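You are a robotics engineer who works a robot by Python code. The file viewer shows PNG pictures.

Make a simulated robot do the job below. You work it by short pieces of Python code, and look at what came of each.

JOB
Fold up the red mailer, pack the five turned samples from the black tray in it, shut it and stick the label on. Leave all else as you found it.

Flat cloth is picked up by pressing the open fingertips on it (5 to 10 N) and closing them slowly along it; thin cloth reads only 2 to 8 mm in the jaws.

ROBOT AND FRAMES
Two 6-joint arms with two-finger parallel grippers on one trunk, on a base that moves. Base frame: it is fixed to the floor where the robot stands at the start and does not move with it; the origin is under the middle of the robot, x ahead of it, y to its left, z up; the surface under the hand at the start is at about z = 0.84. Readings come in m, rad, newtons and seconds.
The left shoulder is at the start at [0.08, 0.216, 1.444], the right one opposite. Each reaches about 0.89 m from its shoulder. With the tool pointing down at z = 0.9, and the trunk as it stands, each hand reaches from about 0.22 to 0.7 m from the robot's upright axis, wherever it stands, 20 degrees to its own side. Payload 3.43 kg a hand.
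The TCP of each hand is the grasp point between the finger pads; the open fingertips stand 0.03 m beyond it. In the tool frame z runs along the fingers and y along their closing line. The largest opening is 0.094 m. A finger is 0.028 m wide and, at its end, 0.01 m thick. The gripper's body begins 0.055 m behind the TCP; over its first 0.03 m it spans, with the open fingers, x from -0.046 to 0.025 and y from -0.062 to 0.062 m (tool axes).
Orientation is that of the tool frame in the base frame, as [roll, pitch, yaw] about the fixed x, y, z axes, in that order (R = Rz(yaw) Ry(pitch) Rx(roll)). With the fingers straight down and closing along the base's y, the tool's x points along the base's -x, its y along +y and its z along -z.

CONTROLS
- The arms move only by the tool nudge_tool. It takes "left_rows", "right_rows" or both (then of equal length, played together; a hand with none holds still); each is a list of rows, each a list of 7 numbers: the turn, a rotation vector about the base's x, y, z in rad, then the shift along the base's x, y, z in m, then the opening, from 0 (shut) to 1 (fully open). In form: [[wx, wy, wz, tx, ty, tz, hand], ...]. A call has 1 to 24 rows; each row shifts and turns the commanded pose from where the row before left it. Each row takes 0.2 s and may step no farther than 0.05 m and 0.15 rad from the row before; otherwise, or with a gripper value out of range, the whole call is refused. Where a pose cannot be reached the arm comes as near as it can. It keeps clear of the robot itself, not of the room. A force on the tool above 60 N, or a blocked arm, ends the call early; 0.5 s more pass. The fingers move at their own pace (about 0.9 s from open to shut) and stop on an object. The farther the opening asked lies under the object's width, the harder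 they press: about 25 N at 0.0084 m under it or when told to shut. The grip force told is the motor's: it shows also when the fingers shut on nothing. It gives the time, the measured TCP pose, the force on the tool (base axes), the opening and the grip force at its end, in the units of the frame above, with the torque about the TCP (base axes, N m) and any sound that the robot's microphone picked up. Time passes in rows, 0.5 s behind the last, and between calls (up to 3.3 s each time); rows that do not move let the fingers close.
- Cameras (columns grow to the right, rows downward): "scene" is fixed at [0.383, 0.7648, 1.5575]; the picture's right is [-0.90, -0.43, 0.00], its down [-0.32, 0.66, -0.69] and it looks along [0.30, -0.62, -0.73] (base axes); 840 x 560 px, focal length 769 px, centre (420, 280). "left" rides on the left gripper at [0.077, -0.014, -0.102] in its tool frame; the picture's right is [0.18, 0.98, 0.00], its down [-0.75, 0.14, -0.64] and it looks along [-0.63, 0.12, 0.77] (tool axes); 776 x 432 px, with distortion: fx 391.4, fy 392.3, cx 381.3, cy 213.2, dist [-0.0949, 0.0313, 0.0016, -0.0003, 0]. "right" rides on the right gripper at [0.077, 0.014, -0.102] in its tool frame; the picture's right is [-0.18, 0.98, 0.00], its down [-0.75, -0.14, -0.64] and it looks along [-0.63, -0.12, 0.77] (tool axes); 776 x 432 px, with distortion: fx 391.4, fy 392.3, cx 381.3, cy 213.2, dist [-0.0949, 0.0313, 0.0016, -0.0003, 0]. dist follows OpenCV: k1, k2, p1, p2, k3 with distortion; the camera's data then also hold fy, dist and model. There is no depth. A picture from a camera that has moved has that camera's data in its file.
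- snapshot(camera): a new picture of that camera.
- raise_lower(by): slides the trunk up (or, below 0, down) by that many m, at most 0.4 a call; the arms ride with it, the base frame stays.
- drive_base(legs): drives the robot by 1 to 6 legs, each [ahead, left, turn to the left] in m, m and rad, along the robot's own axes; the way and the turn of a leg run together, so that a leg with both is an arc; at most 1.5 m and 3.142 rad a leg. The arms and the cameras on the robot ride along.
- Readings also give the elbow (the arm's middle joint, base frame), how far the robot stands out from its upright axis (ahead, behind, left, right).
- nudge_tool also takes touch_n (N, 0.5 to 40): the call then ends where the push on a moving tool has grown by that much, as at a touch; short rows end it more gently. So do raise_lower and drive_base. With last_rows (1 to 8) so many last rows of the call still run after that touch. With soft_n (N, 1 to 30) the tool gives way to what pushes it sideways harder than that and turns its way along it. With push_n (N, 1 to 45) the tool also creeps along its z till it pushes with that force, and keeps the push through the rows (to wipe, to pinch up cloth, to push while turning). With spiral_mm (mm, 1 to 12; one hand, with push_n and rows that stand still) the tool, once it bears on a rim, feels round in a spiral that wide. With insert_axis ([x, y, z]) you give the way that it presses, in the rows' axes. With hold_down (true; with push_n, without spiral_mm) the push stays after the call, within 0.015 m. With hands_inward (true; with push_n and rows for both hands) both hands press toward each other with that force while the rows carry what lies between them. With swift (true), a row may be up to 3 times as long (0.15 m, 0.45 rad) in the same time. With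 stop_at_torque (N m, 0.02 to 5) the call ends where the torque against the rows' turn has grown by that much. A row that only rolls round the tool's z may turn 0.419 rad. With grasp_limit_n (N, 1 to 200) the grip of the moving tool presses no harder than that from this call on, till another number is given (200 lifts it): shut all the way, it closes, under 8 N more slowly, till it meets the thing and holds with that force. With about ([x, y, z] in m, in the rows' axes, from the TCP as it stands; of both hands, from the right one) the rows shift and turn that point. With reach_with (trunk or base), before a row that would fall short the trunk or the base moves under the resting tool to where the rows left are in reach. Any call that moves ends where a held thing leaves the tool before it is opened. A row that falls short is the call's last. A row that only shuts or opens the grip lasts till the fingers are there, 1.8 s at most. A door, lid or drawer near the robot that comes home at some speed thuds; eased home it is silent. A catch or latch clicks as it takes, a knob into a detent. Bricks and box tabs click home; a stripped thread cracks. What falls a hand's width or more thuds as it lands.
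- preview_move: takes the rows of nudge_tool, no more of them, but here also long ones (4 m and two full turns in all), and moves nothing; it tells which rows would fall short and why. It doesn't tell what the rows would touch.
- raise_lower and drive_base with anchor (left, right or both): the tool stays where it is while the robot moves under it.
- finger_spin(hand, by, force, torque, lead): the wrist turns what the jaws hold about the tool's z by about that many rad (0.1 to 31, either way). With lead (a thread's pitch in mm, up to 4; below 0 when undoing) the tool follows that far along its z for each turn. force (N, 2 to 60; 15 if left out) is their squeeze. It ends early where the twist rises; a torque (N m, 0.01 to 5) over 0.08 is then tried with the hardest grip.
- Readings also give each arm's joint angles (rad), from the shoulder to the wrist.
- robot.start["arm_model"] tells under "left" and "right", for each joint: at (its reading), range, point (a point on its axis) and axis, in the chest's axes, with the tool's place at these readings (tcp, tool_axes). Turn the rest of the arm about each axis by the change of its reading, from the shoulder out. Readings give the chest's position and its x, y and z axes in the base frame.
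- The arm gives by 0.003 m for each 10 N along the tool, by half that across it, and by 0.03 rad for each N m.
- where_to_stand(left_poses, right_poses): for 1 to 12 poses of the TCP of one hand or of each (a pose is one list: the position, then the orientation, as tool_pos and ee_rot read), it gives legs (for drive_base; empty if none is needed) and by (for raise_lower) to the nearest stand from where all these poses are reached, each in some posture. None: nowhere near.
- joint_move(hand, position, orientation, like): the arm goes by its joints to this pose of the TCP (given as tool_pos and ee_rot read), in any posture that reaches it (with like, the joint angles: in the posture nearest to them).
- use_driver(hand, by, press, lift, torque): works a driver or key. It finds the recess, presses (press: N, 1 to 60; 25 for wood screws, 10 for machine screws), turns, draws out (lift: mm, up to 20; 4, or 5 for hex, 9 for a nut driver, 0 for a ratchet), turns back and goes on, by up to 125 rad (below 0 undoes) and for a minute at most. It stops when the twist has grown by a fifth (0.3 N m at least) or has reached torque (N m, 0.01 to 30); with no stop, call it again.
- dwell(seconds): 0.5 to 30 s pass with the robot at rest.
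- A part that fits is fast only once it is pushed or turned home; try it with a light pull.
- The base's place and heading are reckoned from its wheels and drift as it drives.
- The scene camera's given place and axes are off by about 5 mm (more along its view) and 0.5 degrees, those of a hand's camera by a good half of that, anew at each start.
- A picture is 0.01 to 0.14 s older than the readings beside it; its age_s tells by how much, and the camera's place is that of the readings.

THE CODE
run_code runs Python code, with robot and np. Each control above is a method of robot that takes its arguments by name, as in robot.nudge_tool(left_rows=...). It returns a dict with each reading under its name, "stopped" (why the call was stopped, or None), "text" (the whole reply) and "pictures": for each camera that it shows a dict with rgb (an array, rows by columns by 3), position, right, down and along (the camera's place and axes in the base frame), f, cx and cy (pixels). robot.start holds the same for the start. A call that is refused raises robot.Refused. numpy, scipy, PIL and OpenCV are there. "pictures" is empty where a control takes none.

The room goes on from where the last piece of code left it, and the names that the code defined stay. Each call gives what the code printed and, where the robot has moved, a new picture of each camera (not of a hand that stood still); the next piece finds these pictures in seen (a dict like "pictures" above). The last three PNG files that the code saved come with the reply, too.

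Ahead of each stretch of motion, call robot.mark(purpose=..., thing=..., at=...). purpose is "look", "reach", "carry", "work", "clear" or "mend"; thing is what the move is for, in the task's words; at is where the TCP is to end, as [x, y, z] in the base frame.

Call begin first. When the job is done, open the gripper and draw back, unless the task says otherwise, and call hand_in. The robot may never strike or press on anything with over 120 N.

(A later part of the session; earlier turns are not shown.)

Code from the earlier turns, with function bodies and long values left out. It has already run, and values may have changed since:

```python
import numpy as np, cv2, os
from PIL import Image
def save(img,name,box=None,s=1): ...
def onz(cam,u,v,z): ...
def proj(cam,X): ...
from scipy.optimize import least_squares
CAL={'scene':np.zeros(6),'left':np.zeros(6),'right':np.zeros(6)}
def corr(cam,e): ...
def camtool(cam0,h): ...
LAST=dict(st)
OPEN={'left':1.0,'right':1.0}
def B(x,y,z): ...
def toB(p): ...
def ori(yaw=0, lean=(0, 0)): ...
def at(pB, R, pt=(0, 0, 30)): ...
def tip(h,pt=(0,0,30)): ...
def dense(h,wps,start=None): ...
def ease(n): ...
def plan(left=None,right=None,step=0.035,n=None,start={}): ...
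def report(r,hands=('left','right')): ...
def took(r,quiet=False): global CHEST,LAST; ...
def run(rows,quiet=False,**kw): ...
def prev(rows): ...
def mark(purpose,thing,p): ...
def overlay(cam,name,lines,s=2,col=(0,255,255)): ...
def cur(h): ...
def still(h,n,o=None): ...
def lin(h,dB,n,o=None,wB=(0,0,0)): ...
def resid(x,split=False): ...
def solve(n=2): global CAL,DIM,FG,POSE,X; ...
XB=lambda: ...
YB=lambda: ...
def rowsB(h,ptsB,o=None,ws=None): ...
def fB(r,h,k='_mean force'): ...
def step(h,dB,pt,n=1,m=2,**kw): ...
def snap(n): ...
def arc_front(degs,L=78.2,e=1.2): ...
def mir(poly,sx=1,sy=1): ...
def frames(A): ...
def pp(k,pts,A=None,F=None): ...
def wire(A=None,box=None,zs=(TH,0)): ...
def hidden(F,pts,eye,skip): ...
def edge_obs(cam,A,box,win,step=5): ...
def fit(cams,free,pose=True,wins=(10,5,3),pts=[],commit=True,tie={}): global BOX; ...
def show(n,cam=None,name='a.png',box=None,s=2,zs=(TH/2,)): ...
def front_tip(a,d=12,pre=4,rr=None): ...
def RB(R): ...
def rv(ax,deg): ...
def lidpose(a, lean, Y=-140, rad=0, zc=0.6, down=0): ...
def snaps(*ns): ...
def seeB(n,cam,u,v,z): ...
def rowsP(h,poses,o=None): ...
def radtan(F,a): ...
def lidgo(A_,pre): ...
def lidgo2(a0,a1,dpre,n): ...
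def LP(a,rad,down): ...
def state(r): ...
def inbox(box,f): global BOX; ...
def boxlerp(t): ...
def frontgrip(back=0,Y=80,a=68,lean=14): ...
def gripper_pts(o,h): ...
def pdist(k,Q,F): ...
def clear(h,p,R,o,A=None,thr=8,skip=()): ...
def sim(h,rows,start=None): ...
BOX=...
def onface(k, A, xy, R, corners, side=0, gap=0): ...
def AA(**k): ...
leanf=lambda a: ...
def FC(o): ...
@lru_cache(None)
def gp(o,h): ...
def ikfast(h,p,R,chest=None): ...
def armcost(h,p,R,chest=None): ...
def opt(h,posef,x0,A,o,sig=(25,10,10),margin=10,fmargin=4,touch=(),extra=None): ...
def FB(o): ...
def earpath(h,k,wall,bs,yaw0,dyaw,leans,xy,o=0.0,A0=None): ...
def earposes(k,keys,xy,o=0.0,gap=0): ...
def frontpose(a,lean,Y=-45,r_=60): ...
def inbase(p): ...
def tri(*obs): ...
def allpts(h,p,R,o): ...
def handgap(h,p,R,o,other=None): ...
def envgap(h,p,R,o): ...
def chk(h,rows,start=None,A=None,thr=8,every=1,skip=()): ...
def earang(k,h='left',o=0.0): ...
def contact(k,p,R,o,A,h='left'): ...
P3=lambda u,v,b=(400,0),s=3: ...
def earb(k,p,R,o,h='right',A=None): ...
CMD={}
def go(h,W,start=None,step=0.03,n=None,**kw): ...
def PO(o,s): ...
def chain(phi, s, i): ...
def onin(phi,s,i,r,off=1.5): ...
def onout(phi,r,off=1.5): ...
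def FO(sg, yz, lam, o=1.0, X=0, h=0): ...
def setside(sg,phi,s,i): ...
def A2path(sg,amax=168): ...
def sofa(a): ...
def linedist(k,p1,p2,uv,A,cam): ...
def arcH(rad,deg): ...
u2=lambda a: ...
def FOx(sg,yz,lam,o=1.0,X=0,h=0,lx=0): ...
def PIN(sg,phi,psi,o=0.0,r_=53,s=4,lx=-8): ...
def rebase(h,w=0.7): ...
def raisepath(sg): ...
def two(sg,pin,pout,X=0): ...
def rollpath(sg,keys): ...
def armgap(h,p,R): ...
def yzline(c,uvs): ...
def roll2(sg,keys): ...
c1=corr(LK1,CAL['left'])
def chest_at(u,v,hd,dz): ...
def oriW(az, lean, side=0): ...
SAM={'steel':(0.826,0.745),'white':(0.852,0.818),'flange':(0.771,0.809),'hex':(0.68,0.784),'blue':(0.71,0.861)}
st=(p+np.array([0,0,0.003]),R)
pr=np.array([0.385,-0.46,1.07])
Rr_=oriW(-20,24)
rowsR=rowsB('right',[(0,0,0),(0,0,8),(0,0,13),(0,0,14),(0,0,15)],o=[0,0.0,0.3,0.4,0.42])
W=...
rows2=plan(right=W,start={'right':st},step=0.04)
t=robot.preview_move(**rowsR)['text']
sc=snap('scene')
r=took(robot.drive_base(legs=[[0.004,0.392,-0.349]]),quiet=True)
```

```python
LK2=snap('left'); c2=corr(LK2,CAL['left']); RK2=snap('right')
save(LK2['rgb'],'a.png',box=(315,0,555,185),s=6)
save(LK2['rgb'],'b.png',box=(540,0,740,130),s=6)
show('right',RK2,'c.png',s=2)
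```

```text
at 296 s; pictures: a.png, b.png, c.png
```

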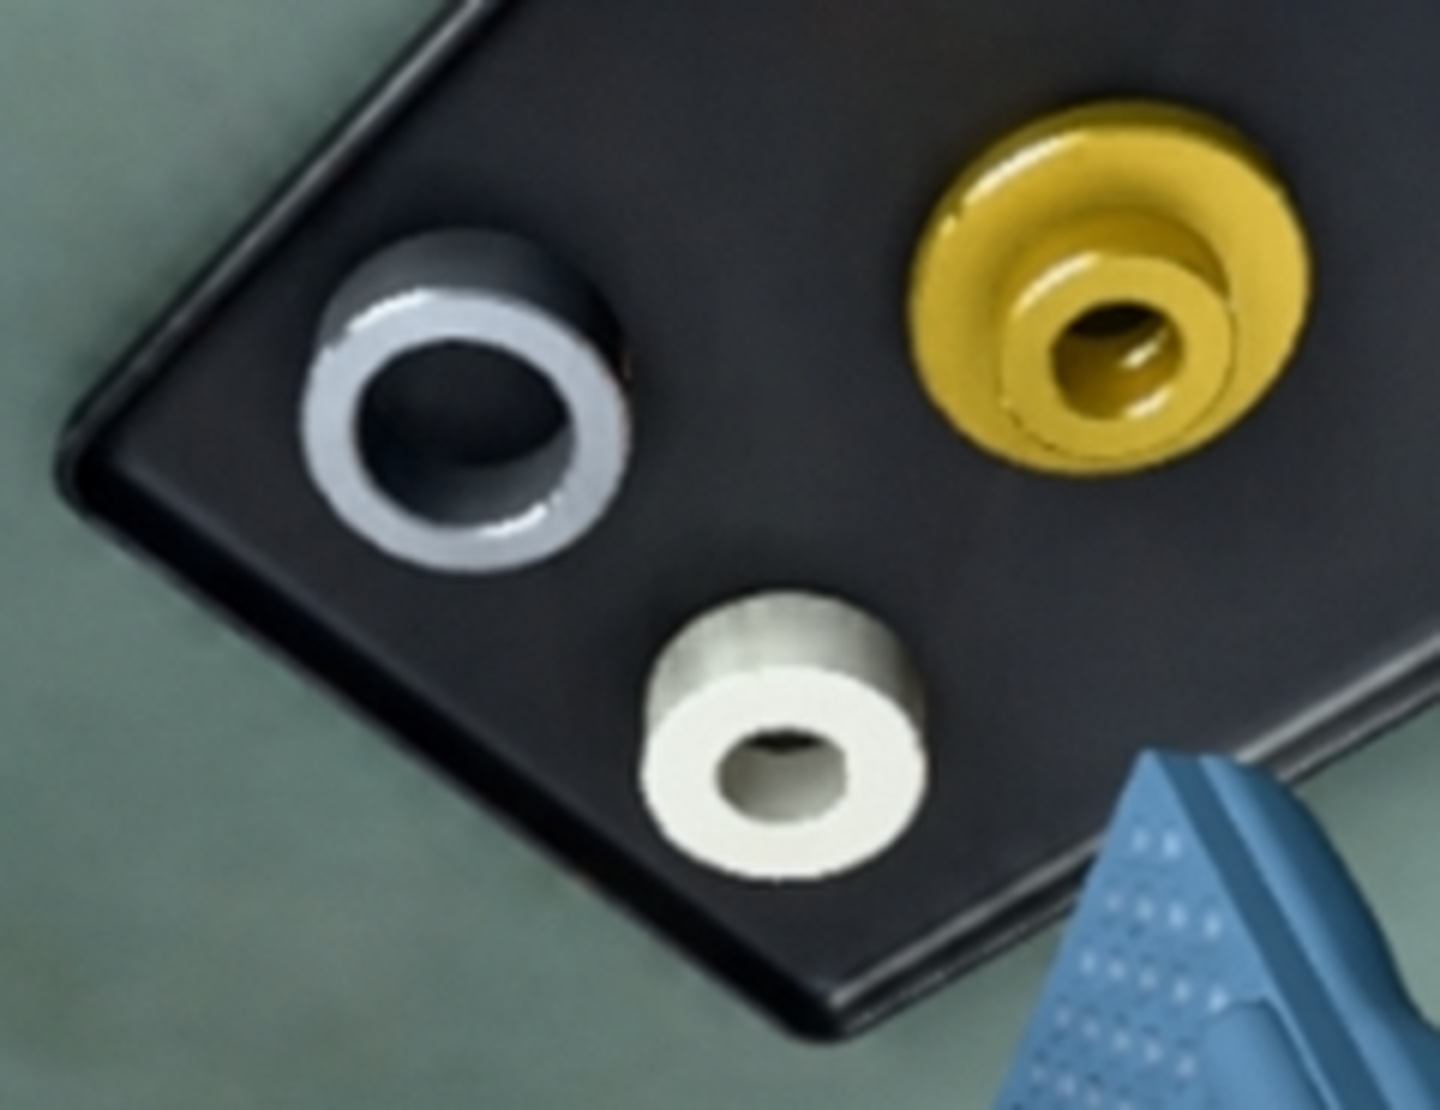

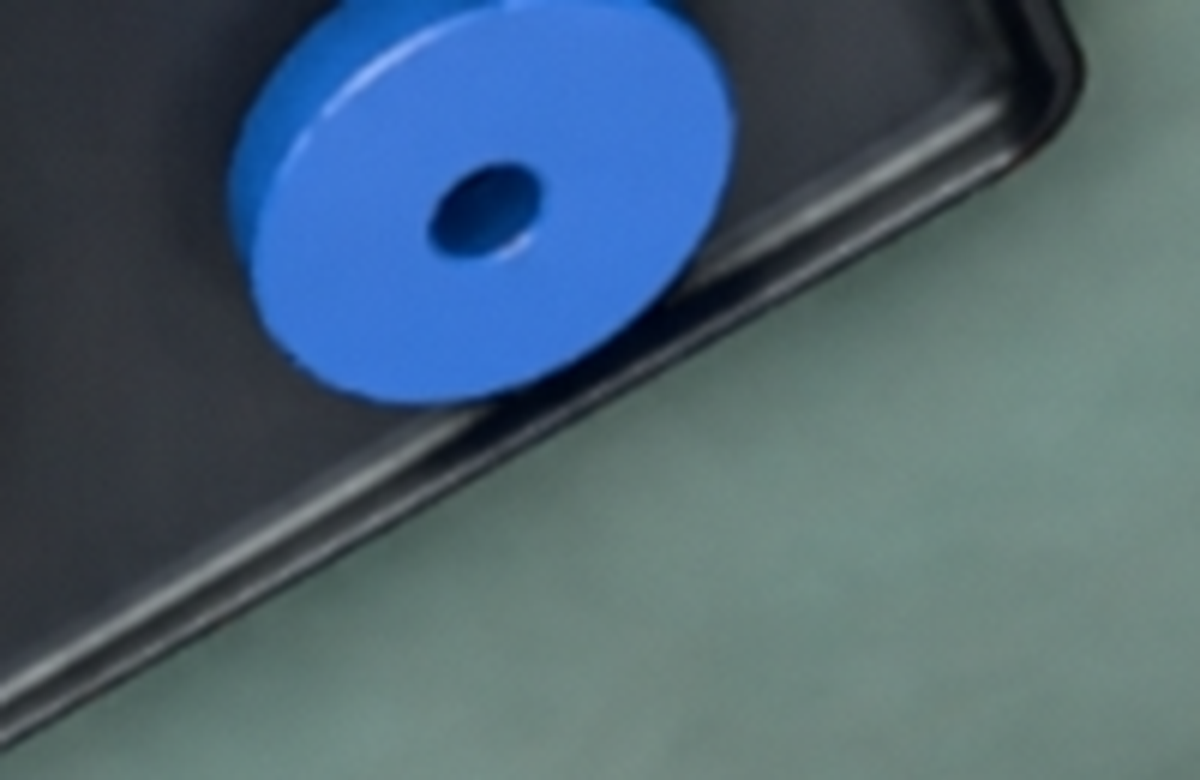

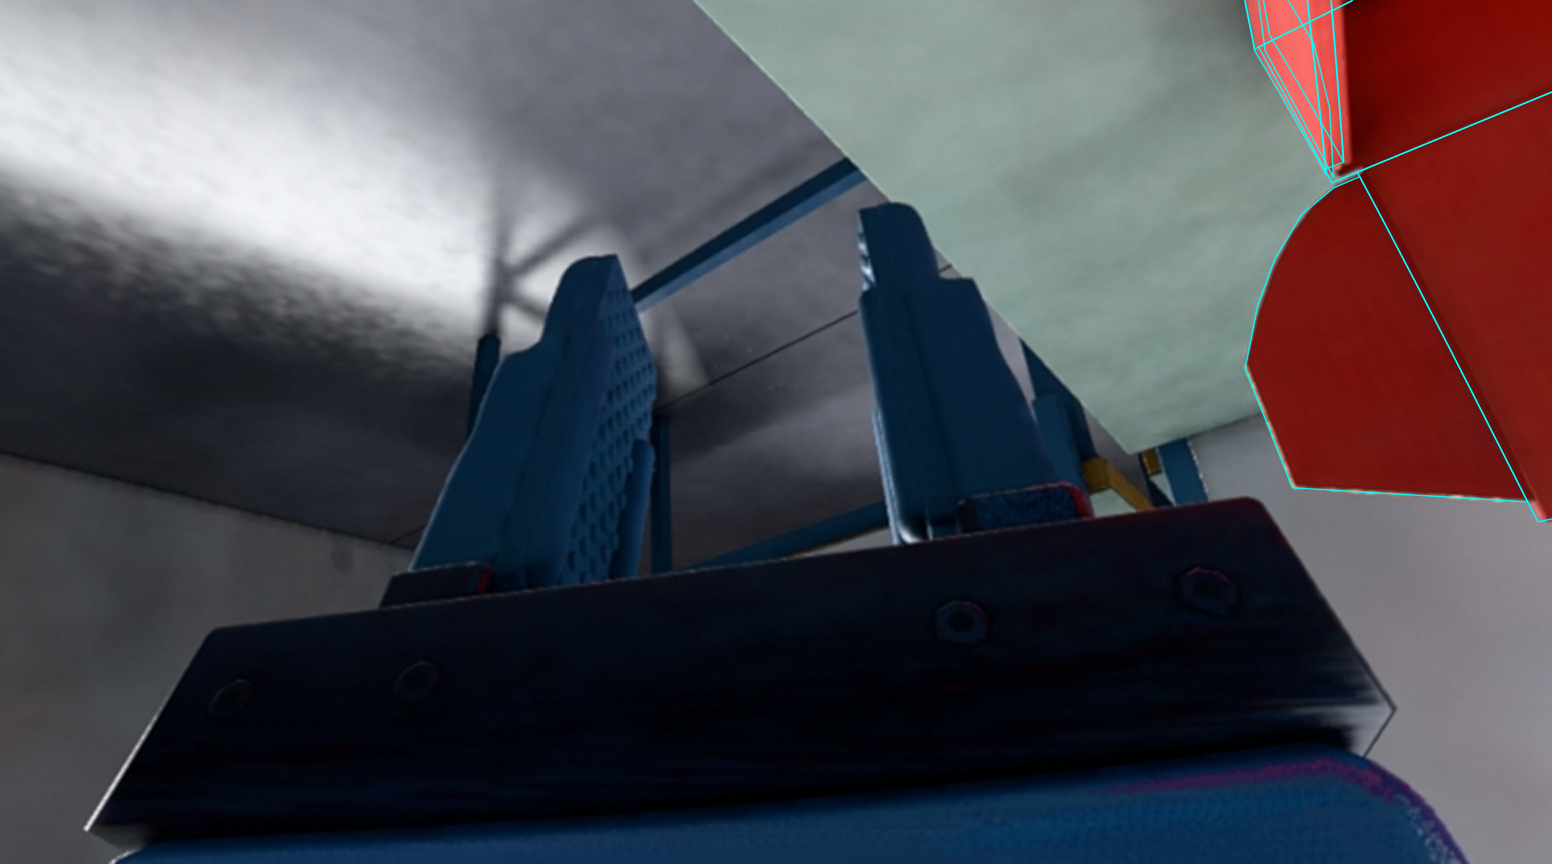

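```python
A2=lambda L:[(315+x/6-.5,y/6-.5) for x,y in L]; B2=lambda L:[(540+x/6-.5,y/6-.5) for x,y in L]; A1=lambda L:[(505-x/6-.5,290-y/6-.5) for x,y in L]
# (part, level, radius key, view, points)
OB=[('steel','h','r',2,A2([(302,425),(465,572),(632,432),(450,290),(340,335),(580,335),(350,530),(590,525)])),('steel',0,'r',2,A2([(480,228),(380,252),(570,260)])),
('white','h','r',2,A2([(641,775),(780,881),(927,772),(790,667),(680,705),(890,700),(680,845),(885,845)])),('white',0,'r',2,A2([(790,590),(700,618),(880,620)])),
('flange','h1','r',2,A2([(908,320),(1090,476),(1310,275),(1130,125),(960,420),(1250,400),(970,190)])),('flange',0,'r',2,A2([(1130,100),(1030,125),(1230,135)])),('flange','h','r2',2,A2([(1000,360),(1115,253),(1233,345),(1110,458)])),
('blue','h','r',2,B2([(252,280),(420,406),(735,125),(600,340),(330,110),(480,5),(690,15)])),('blue',0,'r',2,B2([(228,190),(280,55),(340,5)])),
('steel','h','r',1,A1([(1012,322),(1100,283),(1203,352),(1115,390)])),('steel',0,'r',1,A1([(1115,445),(1040,415),(1185,415)])),
('white','h','r',1,A1([(876,162),(955,128),(1048,187),(965,213)])),('white',0,'r',1,A1([(965,277),(895,252),(1030,252)])),
('flange','h1','r',1,A1([(626,310),(847,325),(740,372)])),('flange',0,'r',1,A1([(745,398)])),('flange','h','r2',1,A1([(673,268),(740,234),(810,278),(745,312)])),
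('blue','h','r',1,A1([(257,240),(370,181),(490,247),(375,302)])),('blue',0,'r',1,A1([(378,360),(285,330),(465,330)])),
('hex','h','r2',1,A1([(394,455),(463,414),(531,458),(465,500)])),('hex','h1','r',1,A1([(365,475),(372,533),(472,568),(558,525),(548,466)])),('hex',0,'r',1,A1([(473,596),(376,560),(560,552)]))]
keys=[]
for n in SAM:
    keys+=[(n,k) for k in (['x','y','r','h']+(['h1','r2'] if n in('flange','hex') else []))]
x0=[dict(x=SAM[n][0],y=SAM[n][1],r=.02,h=.02,h1=.007,r2=.012)[k] for n,k in keys]
def fS(x):
    d=dict(zip(keys,x[4:])); res=[x[0]/5,x[1]/5,x[2]*50,(x[3]-0.843)*500]
    for n,lv,rk,vw,pts in OB:
        z=x[3]+(d[n,lv] if lv else 0)
        for uv in pts:
            P_=onz(c2 if vw==2 else c1,*uv,z)[:2]
            if vw==1: P_=P_+x[:2]/1000+x[2]*np.array([-(P_[1]-.8),P_[0]-.77])
            res.append((np.hypot(P_[0]-d[n,'x'],P_[1]-d[n,'y'])-d[n,rk])*1000/(0.5 if vw==2 else 1))
    return np.array(res)
s=least_squares(fS,np.r_[0,0,0,0.843,x0],x_scale=np.r_[1,1,.01,.001,np.full(len(x0),.001)])
print(s.x[:4],np.sqrt(np.mean(s.fun**2)))
SP={n:{k:round(float(v),4) for (m,k),v in zip(keys,s.x[4:]) if m==n} for n in SAM}; Z0=s.x[3]
for n in SP: print(n,SP[n])
off1=lambda P_: P_[:2]+s.x[:2]/1000+s.x[2]*np.array([-(P_[1]-.8),P_[0]-.77])
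hv=[off1(onz(c1,*uv,Z0+SP['hex']['h1']))-np.array([SP['hex']['x'],SP['hex']['y']]) for uv in A1([(365,475),(372,533),(472,568),(558,525),(548,466)])]
print([round(np.degrees(np.arctan2(v[1],v[0]))) for v in hv])
for z in (.848,.852,.856):
    print(z,[onz(c2,*uv,z)[:2].round(3) for uv in A2([(55,465),(825,1045)])+B2([(1085,75)])],[off1(onz(c1,*uv,z)).round(3) for uv in A1([(1365,395),(950,90),(100,225),(385,665)])])
```

```text
[-4.2492 -1.7101  0.007   0.8446] 0.848920554899867
steel {'x': 0.8342, 'y': 0.7525, 'r': 0.0222, 'h': 0.0145}
white {'x': 0.8551, 'y': 0.8225, 'r': 0.0212, 'h': 0.0174}
flange {'x': 0.7748, 'y': 0.8128, 'r': 0.0249, 'h': 0.0169, 'h1': 0.0056, 'r2': 0.0149}
hex {'x': 0.6792, 'y': 0.7848, 'r': 0.021, 'h': 0.0179, 'h1': 0.007, 'r2': 0.014}
blue {'x': 0.7113, 'y': 0.8681, 'r': 0.0261, 'h': 0.0152}
[125, 179, -120, -55, 2]
0.848 [array([0.879, 0.709]), array([0.911, 0.875]), array([0.664, 0.915])] [array([0.885, 0.713]), array([0.906, 0.876]), array([0.67 , 0.921]), array([0.641, 0.754])]
0.852 [array([0.876, 0.708]), array([0.907, 0.872]), array([0.664, 0.912])] [array([0.879, 0.71 ]), array([0.9 , 0.87]), array([0.667, 0.915]), array([0.639, 0.75 ])]
0.856 [array([0.873, 0.708]), array([0.904, 0.869]), array([0.664, 0.909])] [array([0.873, 0.707]), array([0.893, 0.865]), array([0.664, 0.909]), array([0.636, 0.747])]
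at 296 s; pictures: none, as the robot has not moved
```

```python
mark('reach','turned samples in the black tray',(0.742,0.718,0.936))
r=took(robot.raise_lower(by=-0.12)); print(r['chest position'],r['left_tool_pos'],r['right_tool_pos'])
LK3=snap('left'); c3=corr(LK3,CAL['left'])
def circ(x,y,z,r): a=np.linspace(0,2*np.pi,49); return np.c_[x+r*np.cos(a),y+r*np.sin(a),np.full(49,z)]
def samwire(names=None):
    L=[]
    for n,d in SP.items():
        if names and n not in names: continue
        L+=[circ(d['x'],d['y'],Z0,d['r']),circ(d['x'],d['y'],Z0+d.get('h1',d['h']),d['r'])]
        if 'r2' in d: L.append(circ(d['x'],d['y'],Z0+d['h'],d['r2']))
    return L
def showS(cam,name,box=None,s=2,names=None):
    c=corr(cam,CAL['left']); im=np.array(Image.fromarray(cam['rgb']).resize((776*s,432*s),Image.LANCZOS))
    for L in samwire(names):
        if ((L-np.array(c['position']))@np.array(c['along'])).min()<0.02: continue
        uv=proj(c,L)
        if np.abs(uv).max()<1200: cv2.polylines(im,[np.round((uv+.5)*s-.5).astype(np.int32)],False,(255,0,0),1,cv2.LINE_AA)
    if box: im=im[box[1]*s:box[3]*s,box[0]*s:box[2]*s]
    save(im,name)
showS(LK3,'a.png',box=(250,0,776,260),s=3)
```

```text
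stopped: None | clock 298.0
left tipB [109.4 739.2  69.1] zB [ 0.254  0.093 -0.963] yB [-0.534  0.843 -0.059] F_B [-0.1  0.1  0.3] T_B [-0.02  0.03 -0.01] open 0.0756 grip 0.1
right tipB [-151.9 -253.3   85.6] zB [ 0.352 -0.181 -0.918] yB [ 0.452  0.892 -0.003] F_B [0.2 0.6 0.6] T_B [-0.03  0.01  0.03] open 0.0423 grip 0.0
[0.066, 0.3692, 1.323] [0.7421, 0.7166, 0.9382] [0.2763, -0.1892, 0.9527]
at 298 s; pictures: scene, right, left, a.png
```

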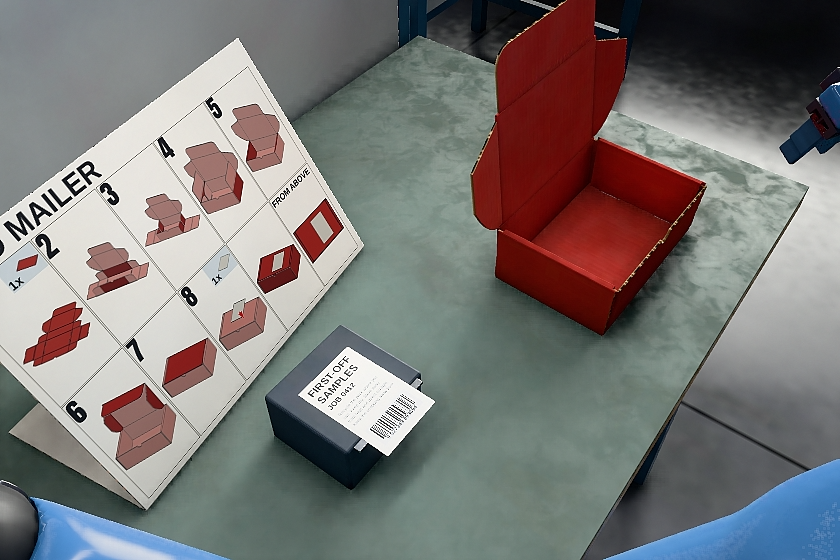

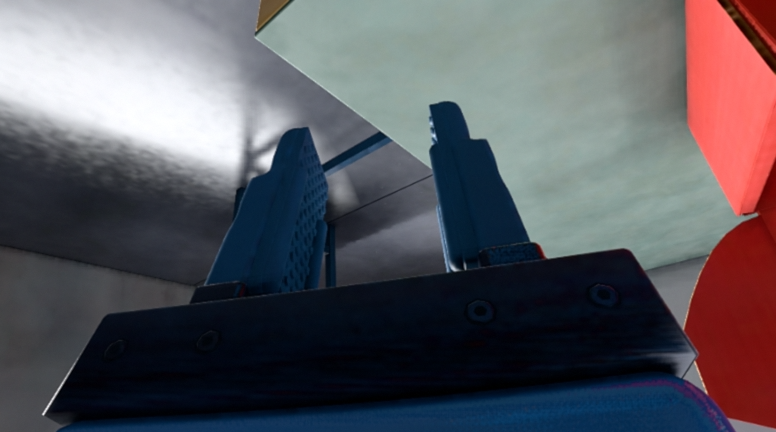

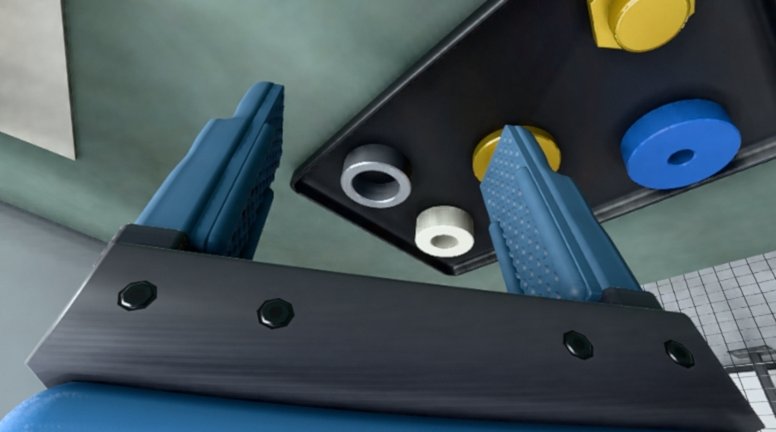

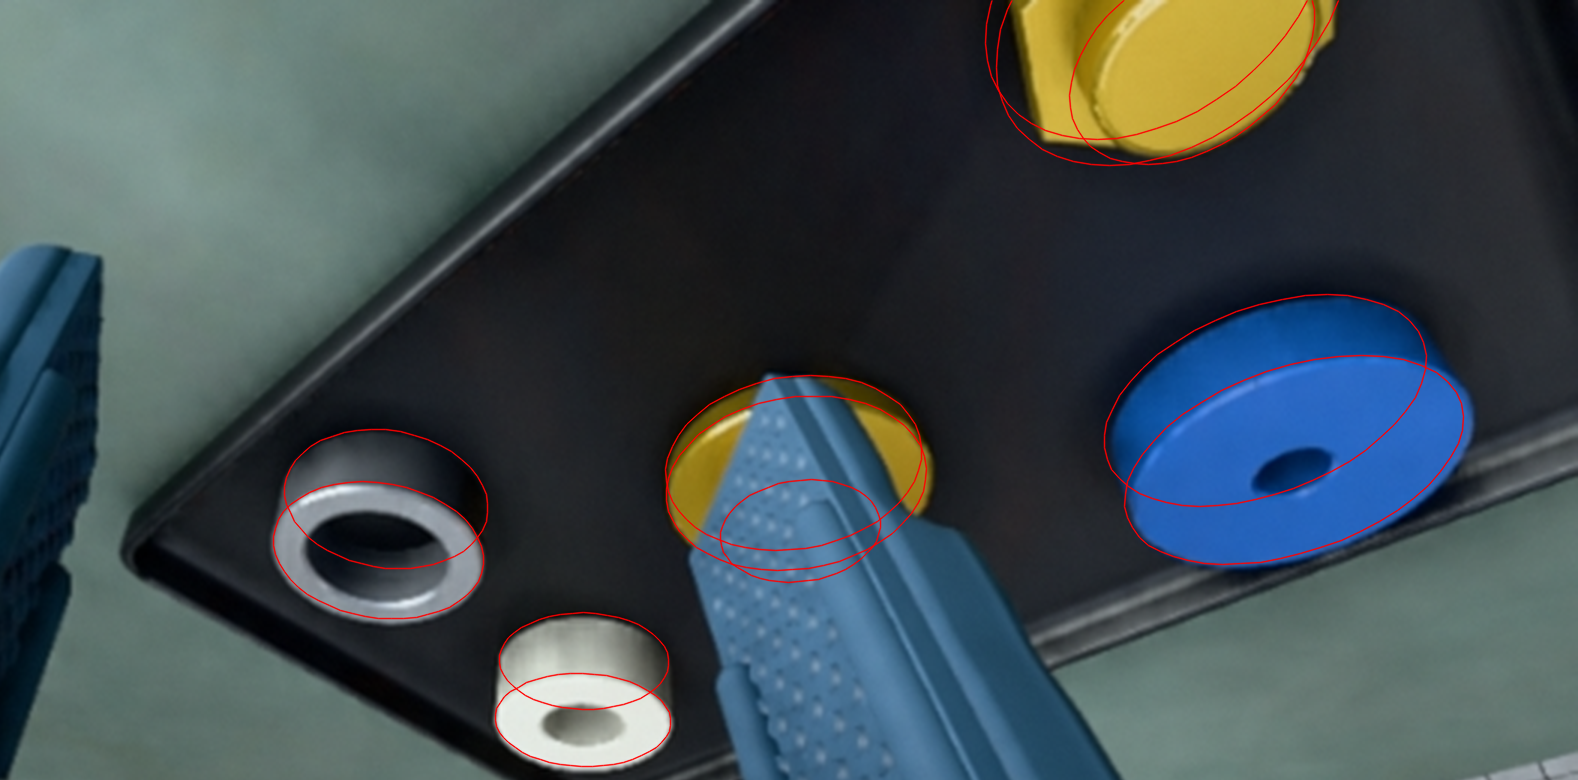

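```python
SP['hex'].update(x=0.678,y=0.7858,r2=0.0135)
BYAW=np.degrees(BOX[3])
# name: az, lean, grip diameter, z of the lowest fingertip corner, box spot, box yaw
PK={'steel':(55,10,44.5,0.8465,(34,60),-12),'white':(20,18,42.5,0.8465,(34,-60),-12),'blue':(62,8,52,0.8465,(-27,34),-12),'flange':(26,8,30,0.852,(35,0),-12),'hex':(28,8,27,0.8535,(-27,-36),-12)}
def grasp(n):
    az,ln,d,zl,spot,yw=PK[n]; R_=oriW(az,ln); zt=zl+0.0125*np.sin(np.radians(ln))
    t=np.array([SP[n]['x'],SP[n]['y'],zt])+ (0.002*np.r_[np.cos(np.radians(az)),np.sin(np.radians(az)),0])
    return t-R_[:,2]*0.03,R_,zt-Z0
def place(n):
    az,ln,d,zl,spot,yw=PK[n]; R_=oriW(BYAW+yw,ln); h=grasp(n)[2]
    return B(spot[0]+2,spot[1],3+h*1000+0.5)-R_[:,2]*0.03,R_
for n in PK:
    g=grasp(n); q=place(n); k=ikfast('left',g[0],g[1]); k2=ikfast('left',*q); o=(PK[n][2]+8)/94
    print(n,'grasp D%.3f q6 %.2f q7 %.2f | place D%.3f q6 %.2f q7 %.2f'%(k['D'],k['q6'],k['q7'],k2['D'],k2['q6'],k2['q7']),clear('left',*q,o,thr=14,skip=('base',)))
print(LAST['left_joint angles'],ikfast('left',*cur('left')))
```

```text
steel grasp D0.670 q6 1.40 q7 0.69 | place D0.594 q6 1.68 q7 0.58 {'finger+1/table': 5.2, 'finger+1/beL': 6.8, 'finger+1/oL': 8.8, 'finger+1/sL': 2.6, 'finger+1/iL': 2.3, 'finger-1/table': 5.2, 'body/beL': 11.1, 'body/oL': 6.0, 'body/sL': 5.7, 'body/iL': 5.7}
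white grasp D0.676 q6 1.16 q7 -0.07 | place D0.659 q6 1.36 q7 0.78 {'finger+1/table': 5.0, 'finger-1/table': 5.0, 'finger-1/beR': 12.9, 'finger-1/sR': 10.5, 'finger-1/iR': 9.7, 'body/sR': 9.3, 'body/iR': 9.3, 'camera/front': 12.7}
blue grasp D0.616 q6 1.64 q7 0.53 | place D0.581 q6 1.75 q7 0.68 {'finger+1/table': 5.2, 'finger-1/table': 5.2, 'body/front': 10.1}
flange grasp D0.637 q6 1.57 q7 0.01 | place D0.639 q6 1.59 q7 0.65 {'body/lid': 12.4}
hex grasp D0.546 q6 1.80 q7 0.01 | place D0.631 q6 1.63 q7 0.77 {}
[0.667, 0.485, 0.0, 1.571, 0.052, -1.787, 0.049] {'D': np.float64(0.5347304073141632), 'el': np.float64(1.5703512290226813), 'q5': np.float64(-0.05228292528707786), 'q6': np.float64(1.7863200940298702), 'q7': np.float64(0.04872157337736156), 'az': np.float64(0.6673303301353788), 'up': np.float64(-0.9815980489959593)}
at 298 s; pictures: none, as the robot has not moved
```

```python
PK={'steel':(55,13,44.5,0.8465,(36,53),-6),'white':(20,21,42.5,0.8465,(36,-56),-12),'blue':(62,8,52,0.8465,(-31,48),-6),'flange':(26,8,30,0.852,(-30,-50),-12),'hex':(28,8,27,0.8535,(10,0),-8)}
PLEAN={'steel':13,'white':18,'blue':8,'flange':8,'hex':8}
def place(n):
    az,ln,d,zl,spot,yw=PK[n]; R_=oriW(BYAW+yw,PLEAN[n]); h=grasp(n)[2]
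    return B(spot[0]+2,spot[1],3+h*1000+0.8+abs(ln-PLEAN[n])*0.35)-R_[:,2]*0.03,R_
def TP(t,az,ln): R_=oriW(az,ln); return np.array(t,float)-R_[:,2]*0.03,R_
def up(q,dz,dx=0): return (q[0]+np.array([0,0,dz])-q[1][:,0]*[1,1,0]*dx,q[1])
MID=[TP((0.70,0.60,0.945),10,20),TP((0.64,0.38,0.962),-16,25),TP(B(5,165,122),-30,23)]
def carry(n):
    g=grasp(n); q=place(n); hov=(q[0]+np.array([0,0,0.085]),oriW(BYAW+PK[n][5],max(12,PLEAN[n])))
    return [up(g,0.035)]+MID+[hov]
def cardgap(h,p,R,o):
    Q=allpts(h,p,R,o); return round(1000*np.hypot(np.maximum(0,0.766+0.033*(Q[:,1]-0.145)+np.maximum(0,Q[:,2]-0.84)*0.25-Q[:,0]),np.maximum(0,np.maximum(0.145-Q[:,1],Q[:,1]-0.575))).min())
def audit(rows,st,h='left',skip=('base',)):
    S=sim(h,rows,st); K=[ikfast(h,p,R) for p,R,o in S]; cl={}
    for p,R,o in S:
        for k,v in clear(h,p,R,o,thr=15,skip=skip).items(): cl[k]=min(cl.get(k,99),v)
    print(len(S),'rows; step %.3f turn %.3f'%(max(np.linalg.norm(w[3:6]) for w in rows[h+'_rows']),max(np.linalg.norm(w[:3]) for w in rows[h+'_rows'])),'D %.3f..%.3f q6 %.2f q7 %.2f'%(min(k['D'] for k in K),max(k['D'] for k in K),max(k['q6'] for k in K),max(abs(k['q7']) for k in K)),'disp',min(envgap(h,*s)[0] for s in S),'card',min(cardgap(h,*s) for s in S),'arm',min(armgap(h,s[0],s[1]) for s in S),'hand',min(handgap(h,*s) for s in S[::3]),cl)
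o_=OPEN['left']; OPEN['left']=0.45
for n in PK:
    g=grasp(n)[:2]; print(n,end=' '); audit(plan(left=carry(n),start={'left':g},n=24),g)
    q=place(n); print('   place',clear('left',*q,(PK[n][2]+8)/94,thr=12,skip=('base',)),round(ikfast('left',*g)['D'],3),round(ikfast('left',*q)['D'],3))
OPEN['left']=o_
```

```text
steel 24 rows; step 0.044 turn 0.128 D 0.385..0.656 q6 1.97 q7 0.69 disp 37 card 58 arm 154 hand 265.7 {}
   place {'finger+1/table': 5.4, 'finger+1/sL': 10.8, 'finger+1/iL': 10.8, 'finger-1/table': 5.4, 'body/oL': 9.2, 'body/sL': 4.8, 'body/iL': 4.8} 0.662 0.595
white 24 rows; step 0.058 turn 0.092 D 0.387..0.660 q6 1.97 q7 0.72 disp 36 card 78 arm 156 hand 182.4 {}
   place {'finger+1/table': 6.9, 'finger-1/table': 6.9} 0.667 0.657
blue 24 rows; step 0.052 turn 0.134 D 0.390..0.610 q6 1.99 q7 0.75 disp 36 card 89 arm 154 hand 248.8 {}
   place {'finger+1/table': 5.5, 'finger-1/table': 5.5, 'body/front': 11.8, 'body/sL': 10.0, 'body/iL': 10.0} 0.616 0.571
flange 24 rows; step 0.055 turn 0.088 D 0.390..0.631 q6 1.96 q7 0.77 disp 35 card 86 arm 156 hand 165.1 {}
   place {} 0.637 0.641
hex 24 rows; step 0.049 turn 0.079 D 0.388..0.589 q6 1.97 q7 0.73 disp 35 card 89 arm 154 hand 215.5 {}
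   place {} 0.546 0.625
at 298 s; pictures: none, as the robot has not moved
```

```python
MID=[TP((0.70,0.60,0.945),10,22),TP((0.645,0.38,0.962),-16,28),TP(B(5,165,122),-30,25)]
n='steel'; g=grasp(n); o=(PK[n][2]+9)/94
mark('reach','steel bush sample',g[0])
CMD['left']=cur('left')
r=go('left',[(*up(g,0.028),o),(g[0],g[1],o)],step=0.028)
print(np.array(r['left_tool_pos'])-g[0])
cm=snap('left'); showS(cm,'a.png',box=(200,0,620,260),s=3)
```

```text
stopped: None | clock 301.0
left tipB [184.  793.6  10.1] zB [ 0.09   0.206 -0.974] yB [-0.92   0.392 -0.002] F_B [-0.1  0.7 -0.5] T_B [ 0.04  0.01 -0.02] open 0.0538 grip 0.0
right tipB [-152.5 -253.6   85. ] zB [ 0.35  -0.18  -0.919] yB [ 0.453  0.892 -0.003] F_B [-0.3  0.1  0. ] T_B [-0.03 -0.03  0.01] open 0.0423 grip 0.2
  > left joints allow a turn about the tool's z of: [3.665, -2.269]
[-0.0009  0.0014  0.0015]
at 301 s; pictures: scene, left, a.png
```

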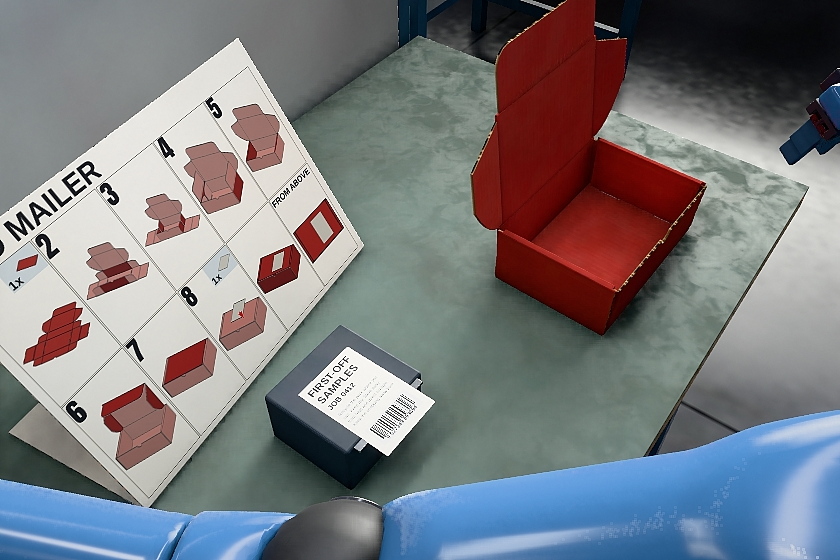

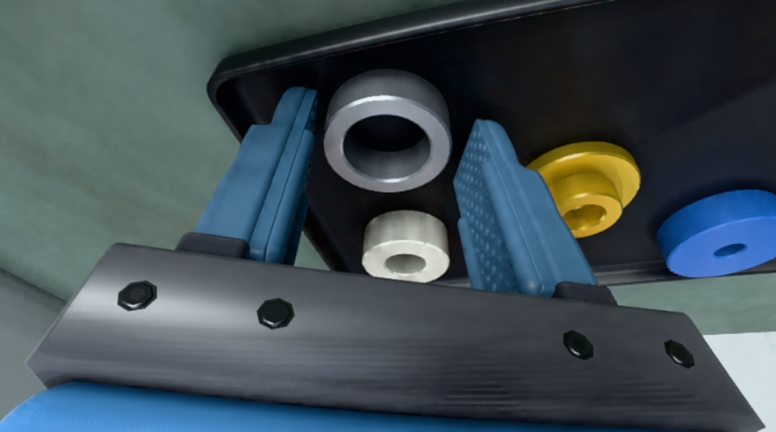

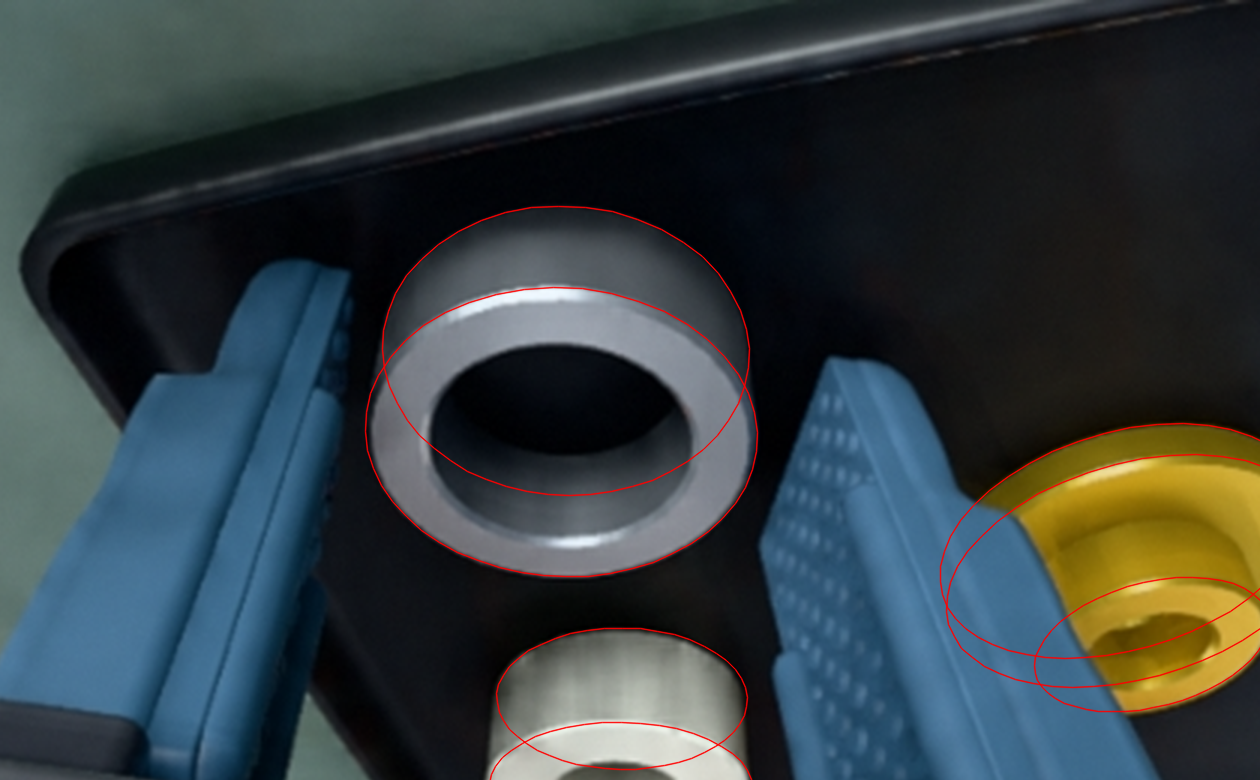

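```python
def cut(h,W,st,Lmax=1.0):
    # splits a path at arc length Lmax; returns dense waypoints of the two parts
    s,fp,fr,os_=dense(h,W,st)
    if s[-1]<=Lmax: return W,[]
    mk=lambda t:(fp(t),fr(t).as_matrix(),float(np.interp(t,s,os_)))
    a=[mk(t) for t in np.arange(0.02,Lmax-0.01,0.02)]+[mk(Lmax)]; b=[mk(t) for t in np.arange(Lmax+0.02,s[-1]-0.01,0.02)]+[mk(s[-1])]
    return a,b
def fly(h,W,step=0.046,**kw):
    L=dense(h,W,CMD[h])[0][-1]; n=min(24,int(np.ceil(L/step))+3)
    return go(h,W,n=n,**kw)
def grip_and_carry(n):
    r=run(still('left',1,0.0),quiet=True); r=run(still('left',1,0.0),quiet=True) if r['left_finger_force']<15 else r
    print('grip',r['left_opening'],r['left_finger_force'])
    assert abs(r['left_opening']*1000-PK[n][2])<5 and r['left_finger_force']>15
    mark('carry',n+' sample into the red mailer',place(n)[0])
    a,b=cut('left',carry(n),CMD['left'],0.99)
    r=fly('left',a); return b
REST=grip_and_carry('steel'); print(len(REST))
cams=dict(snaps('scene','left')); show('left',cams['left'],'a.png',s=2)
```

```text
grip 0.0433 24.9
stopped: None | clock 307.2
left tipB [36.6 52.  92.5] zB [ 0.224 -0.02  -0.974] yB [0.104 0.995 0.003] F_B [ 1.  -0.4 -1.3] T_B [-0.    0.02  0.02] open 0.0433 grip 25.0
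right tipB [-152.6 -253.8   84.9] zB [ 0.35  -0.18  -0.919] yB [ 0.453  0.892 -0.003] F_B [-0.4  0.5  0.2] T_B [-0.04  0.02  0.01] open 0.0423 grip 0.0
  > left joints allow a turn about the tool's z of: [3.665, -2.269]
0
at 307 s; pictures: scene, left, a.png
```

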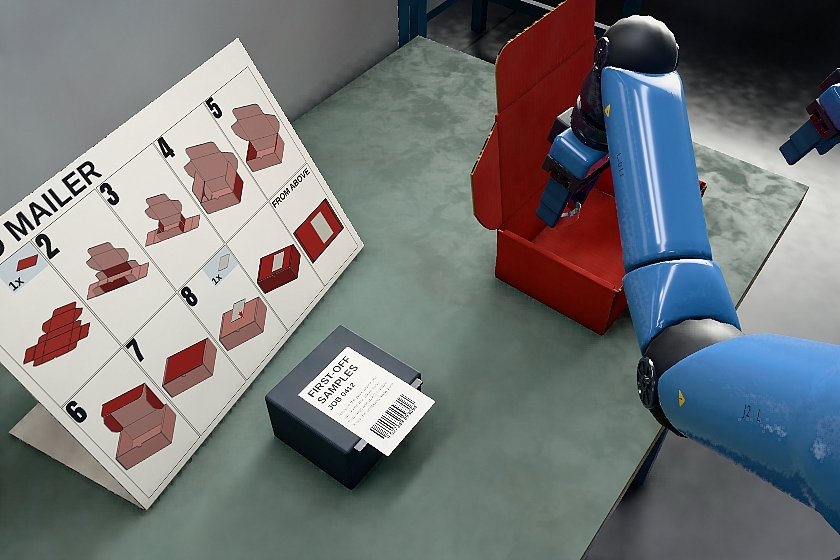

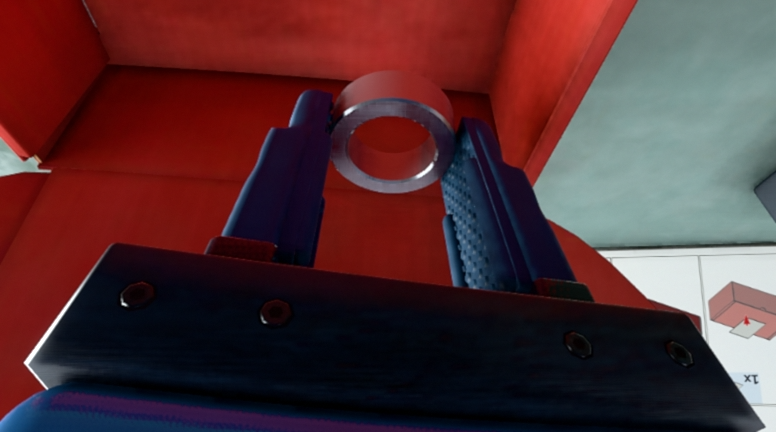

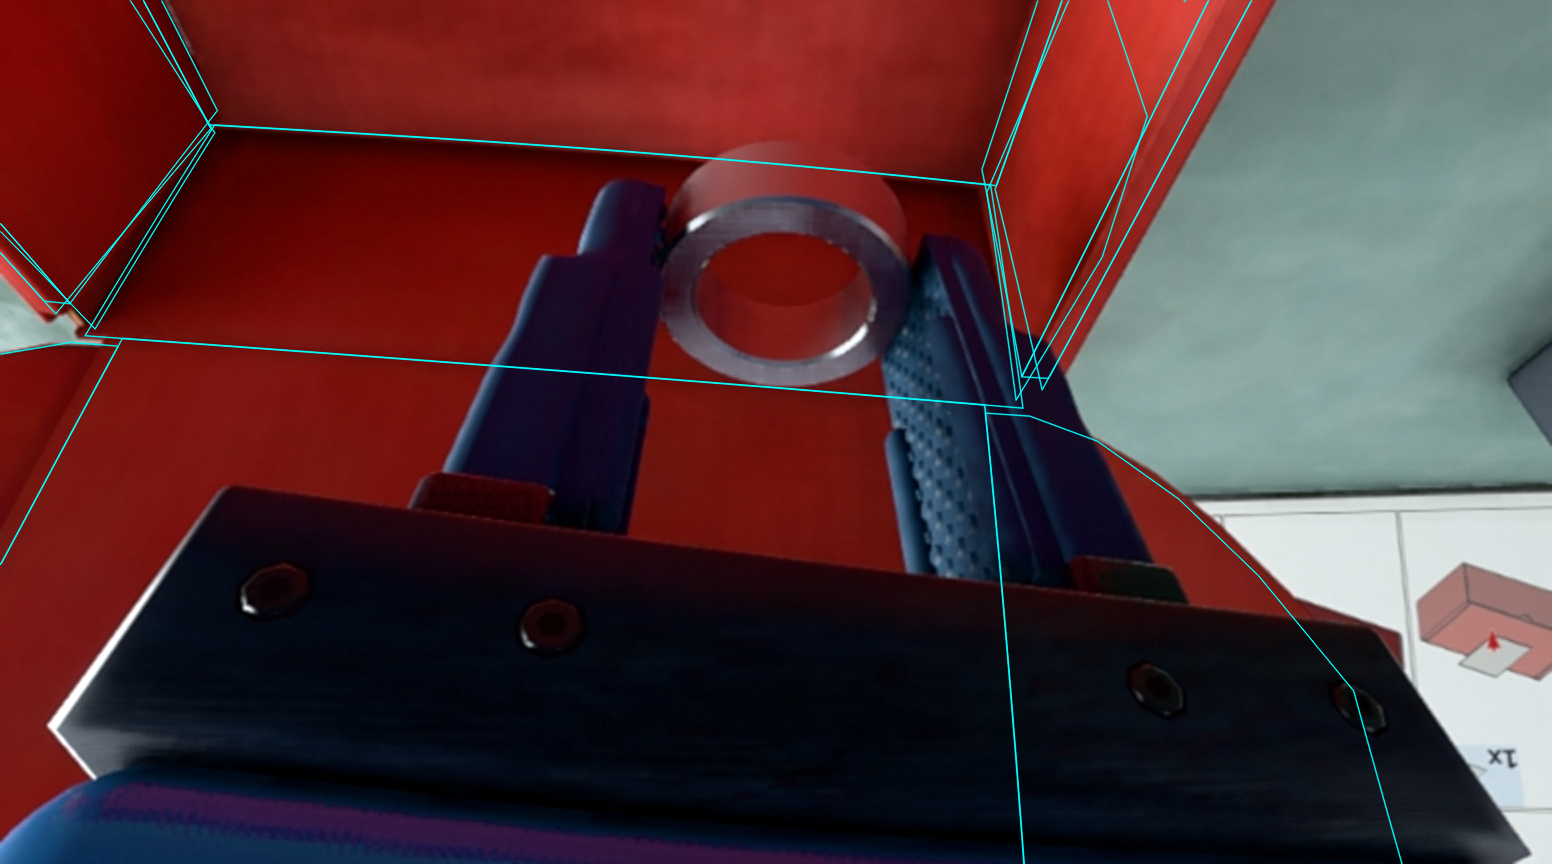

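```python
def set_down(n,rest):
    q=place(n); r=fly('left',rest+[q],step=0.035)
    print('at floor F',r['left_force'])
    return r
def release_and_fetch(n,nn):
    q=place(n); o=(PK[n][2]+8)/94
    hov=carry(n)[-1]; mark('clear',n+' sample',hov[0])
    g=grasp(nn); o2=(PK[nn][2]+9)/94
    rel=still('left',1,o); OPEN['left']=o
    W=[(*up(q,0.03),o),(*hov,o),(*MID[2],o2),(*MID[1],o2),(*MID[0],o2),(*up(g,0.035),o2),(g[0],g[1],o2)]
    run(rel,quiet=True)
    cm=snap('left')
    mark('reach',nn+' sample in the black tray',g[0])
    L=dense('left',W,CMD['left'])[0][-1]
    a,b=cut('left',W,CMD['left'],min(0.99,L-0.05))
    r=fly('left',a,quiet=True); assert not r['stopped'],r['text']
    r=fly('left',b,step=0.035)
    print(np.array(r['left_tool_pos'])-g[0]); return cm
set_down('steel',REST)
cm=release_and_fetch('steel','white'); save(cm['rgb'],'b.png')
showS(snap('left'),'a.png',box=(200,0,620,260),s=3,names=['white','flange','blue','hex'])
```

```text
stopped: None | clock 308.7
left tipB [35.8 52.2  9.1] zB [ 0.225 -0.023 -0.974] yB [0.105 0.994 0.001] F_B [0.9 0.4 1.1] T_B [-0.04  0.01  0.04] open 0.0432 grip 24.8
right tipB [-152.4 -253.9   84.9] zB [ 0.35  -0.18  -0.919] yB [ 0.453  0.892 -0.003] F_B [0.4 0.2 0.8] T_B [-0.    0.02  0.04] open 0.0423 grip 0.1
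  > left joints allow a turn about the tool's z of: [3.665, -2.269]
at floor F [1.0, 0.2, 1.1]
stopped: None | clock 316.2
left tipB [191.1 867.5  11.9] zB [ 0.305  0.192 -0.933] yB [-0.533  0.846  0.   ] F_B [-0.2  0.2 -0.8] T_B [ 0.01 -0.01 -0.01] open 0.0522 grip 0.1
right tipB [-152.4 -253.7   85. ] zB [ 0.35  -0.18  -0.919] yB [ 0.453  0.892 -0.003] F_B [ 0.  -0.2  0.7] T_B [ 0.   -0.02  0.01] open 0.0423 grip 0.1
  > left joints allow a turn about the tool's z of: [2.793, -2.967]
[-0.0007  0.0032  0.0006]
at 316 s; pictures: scene, left, b.png, a.png
```

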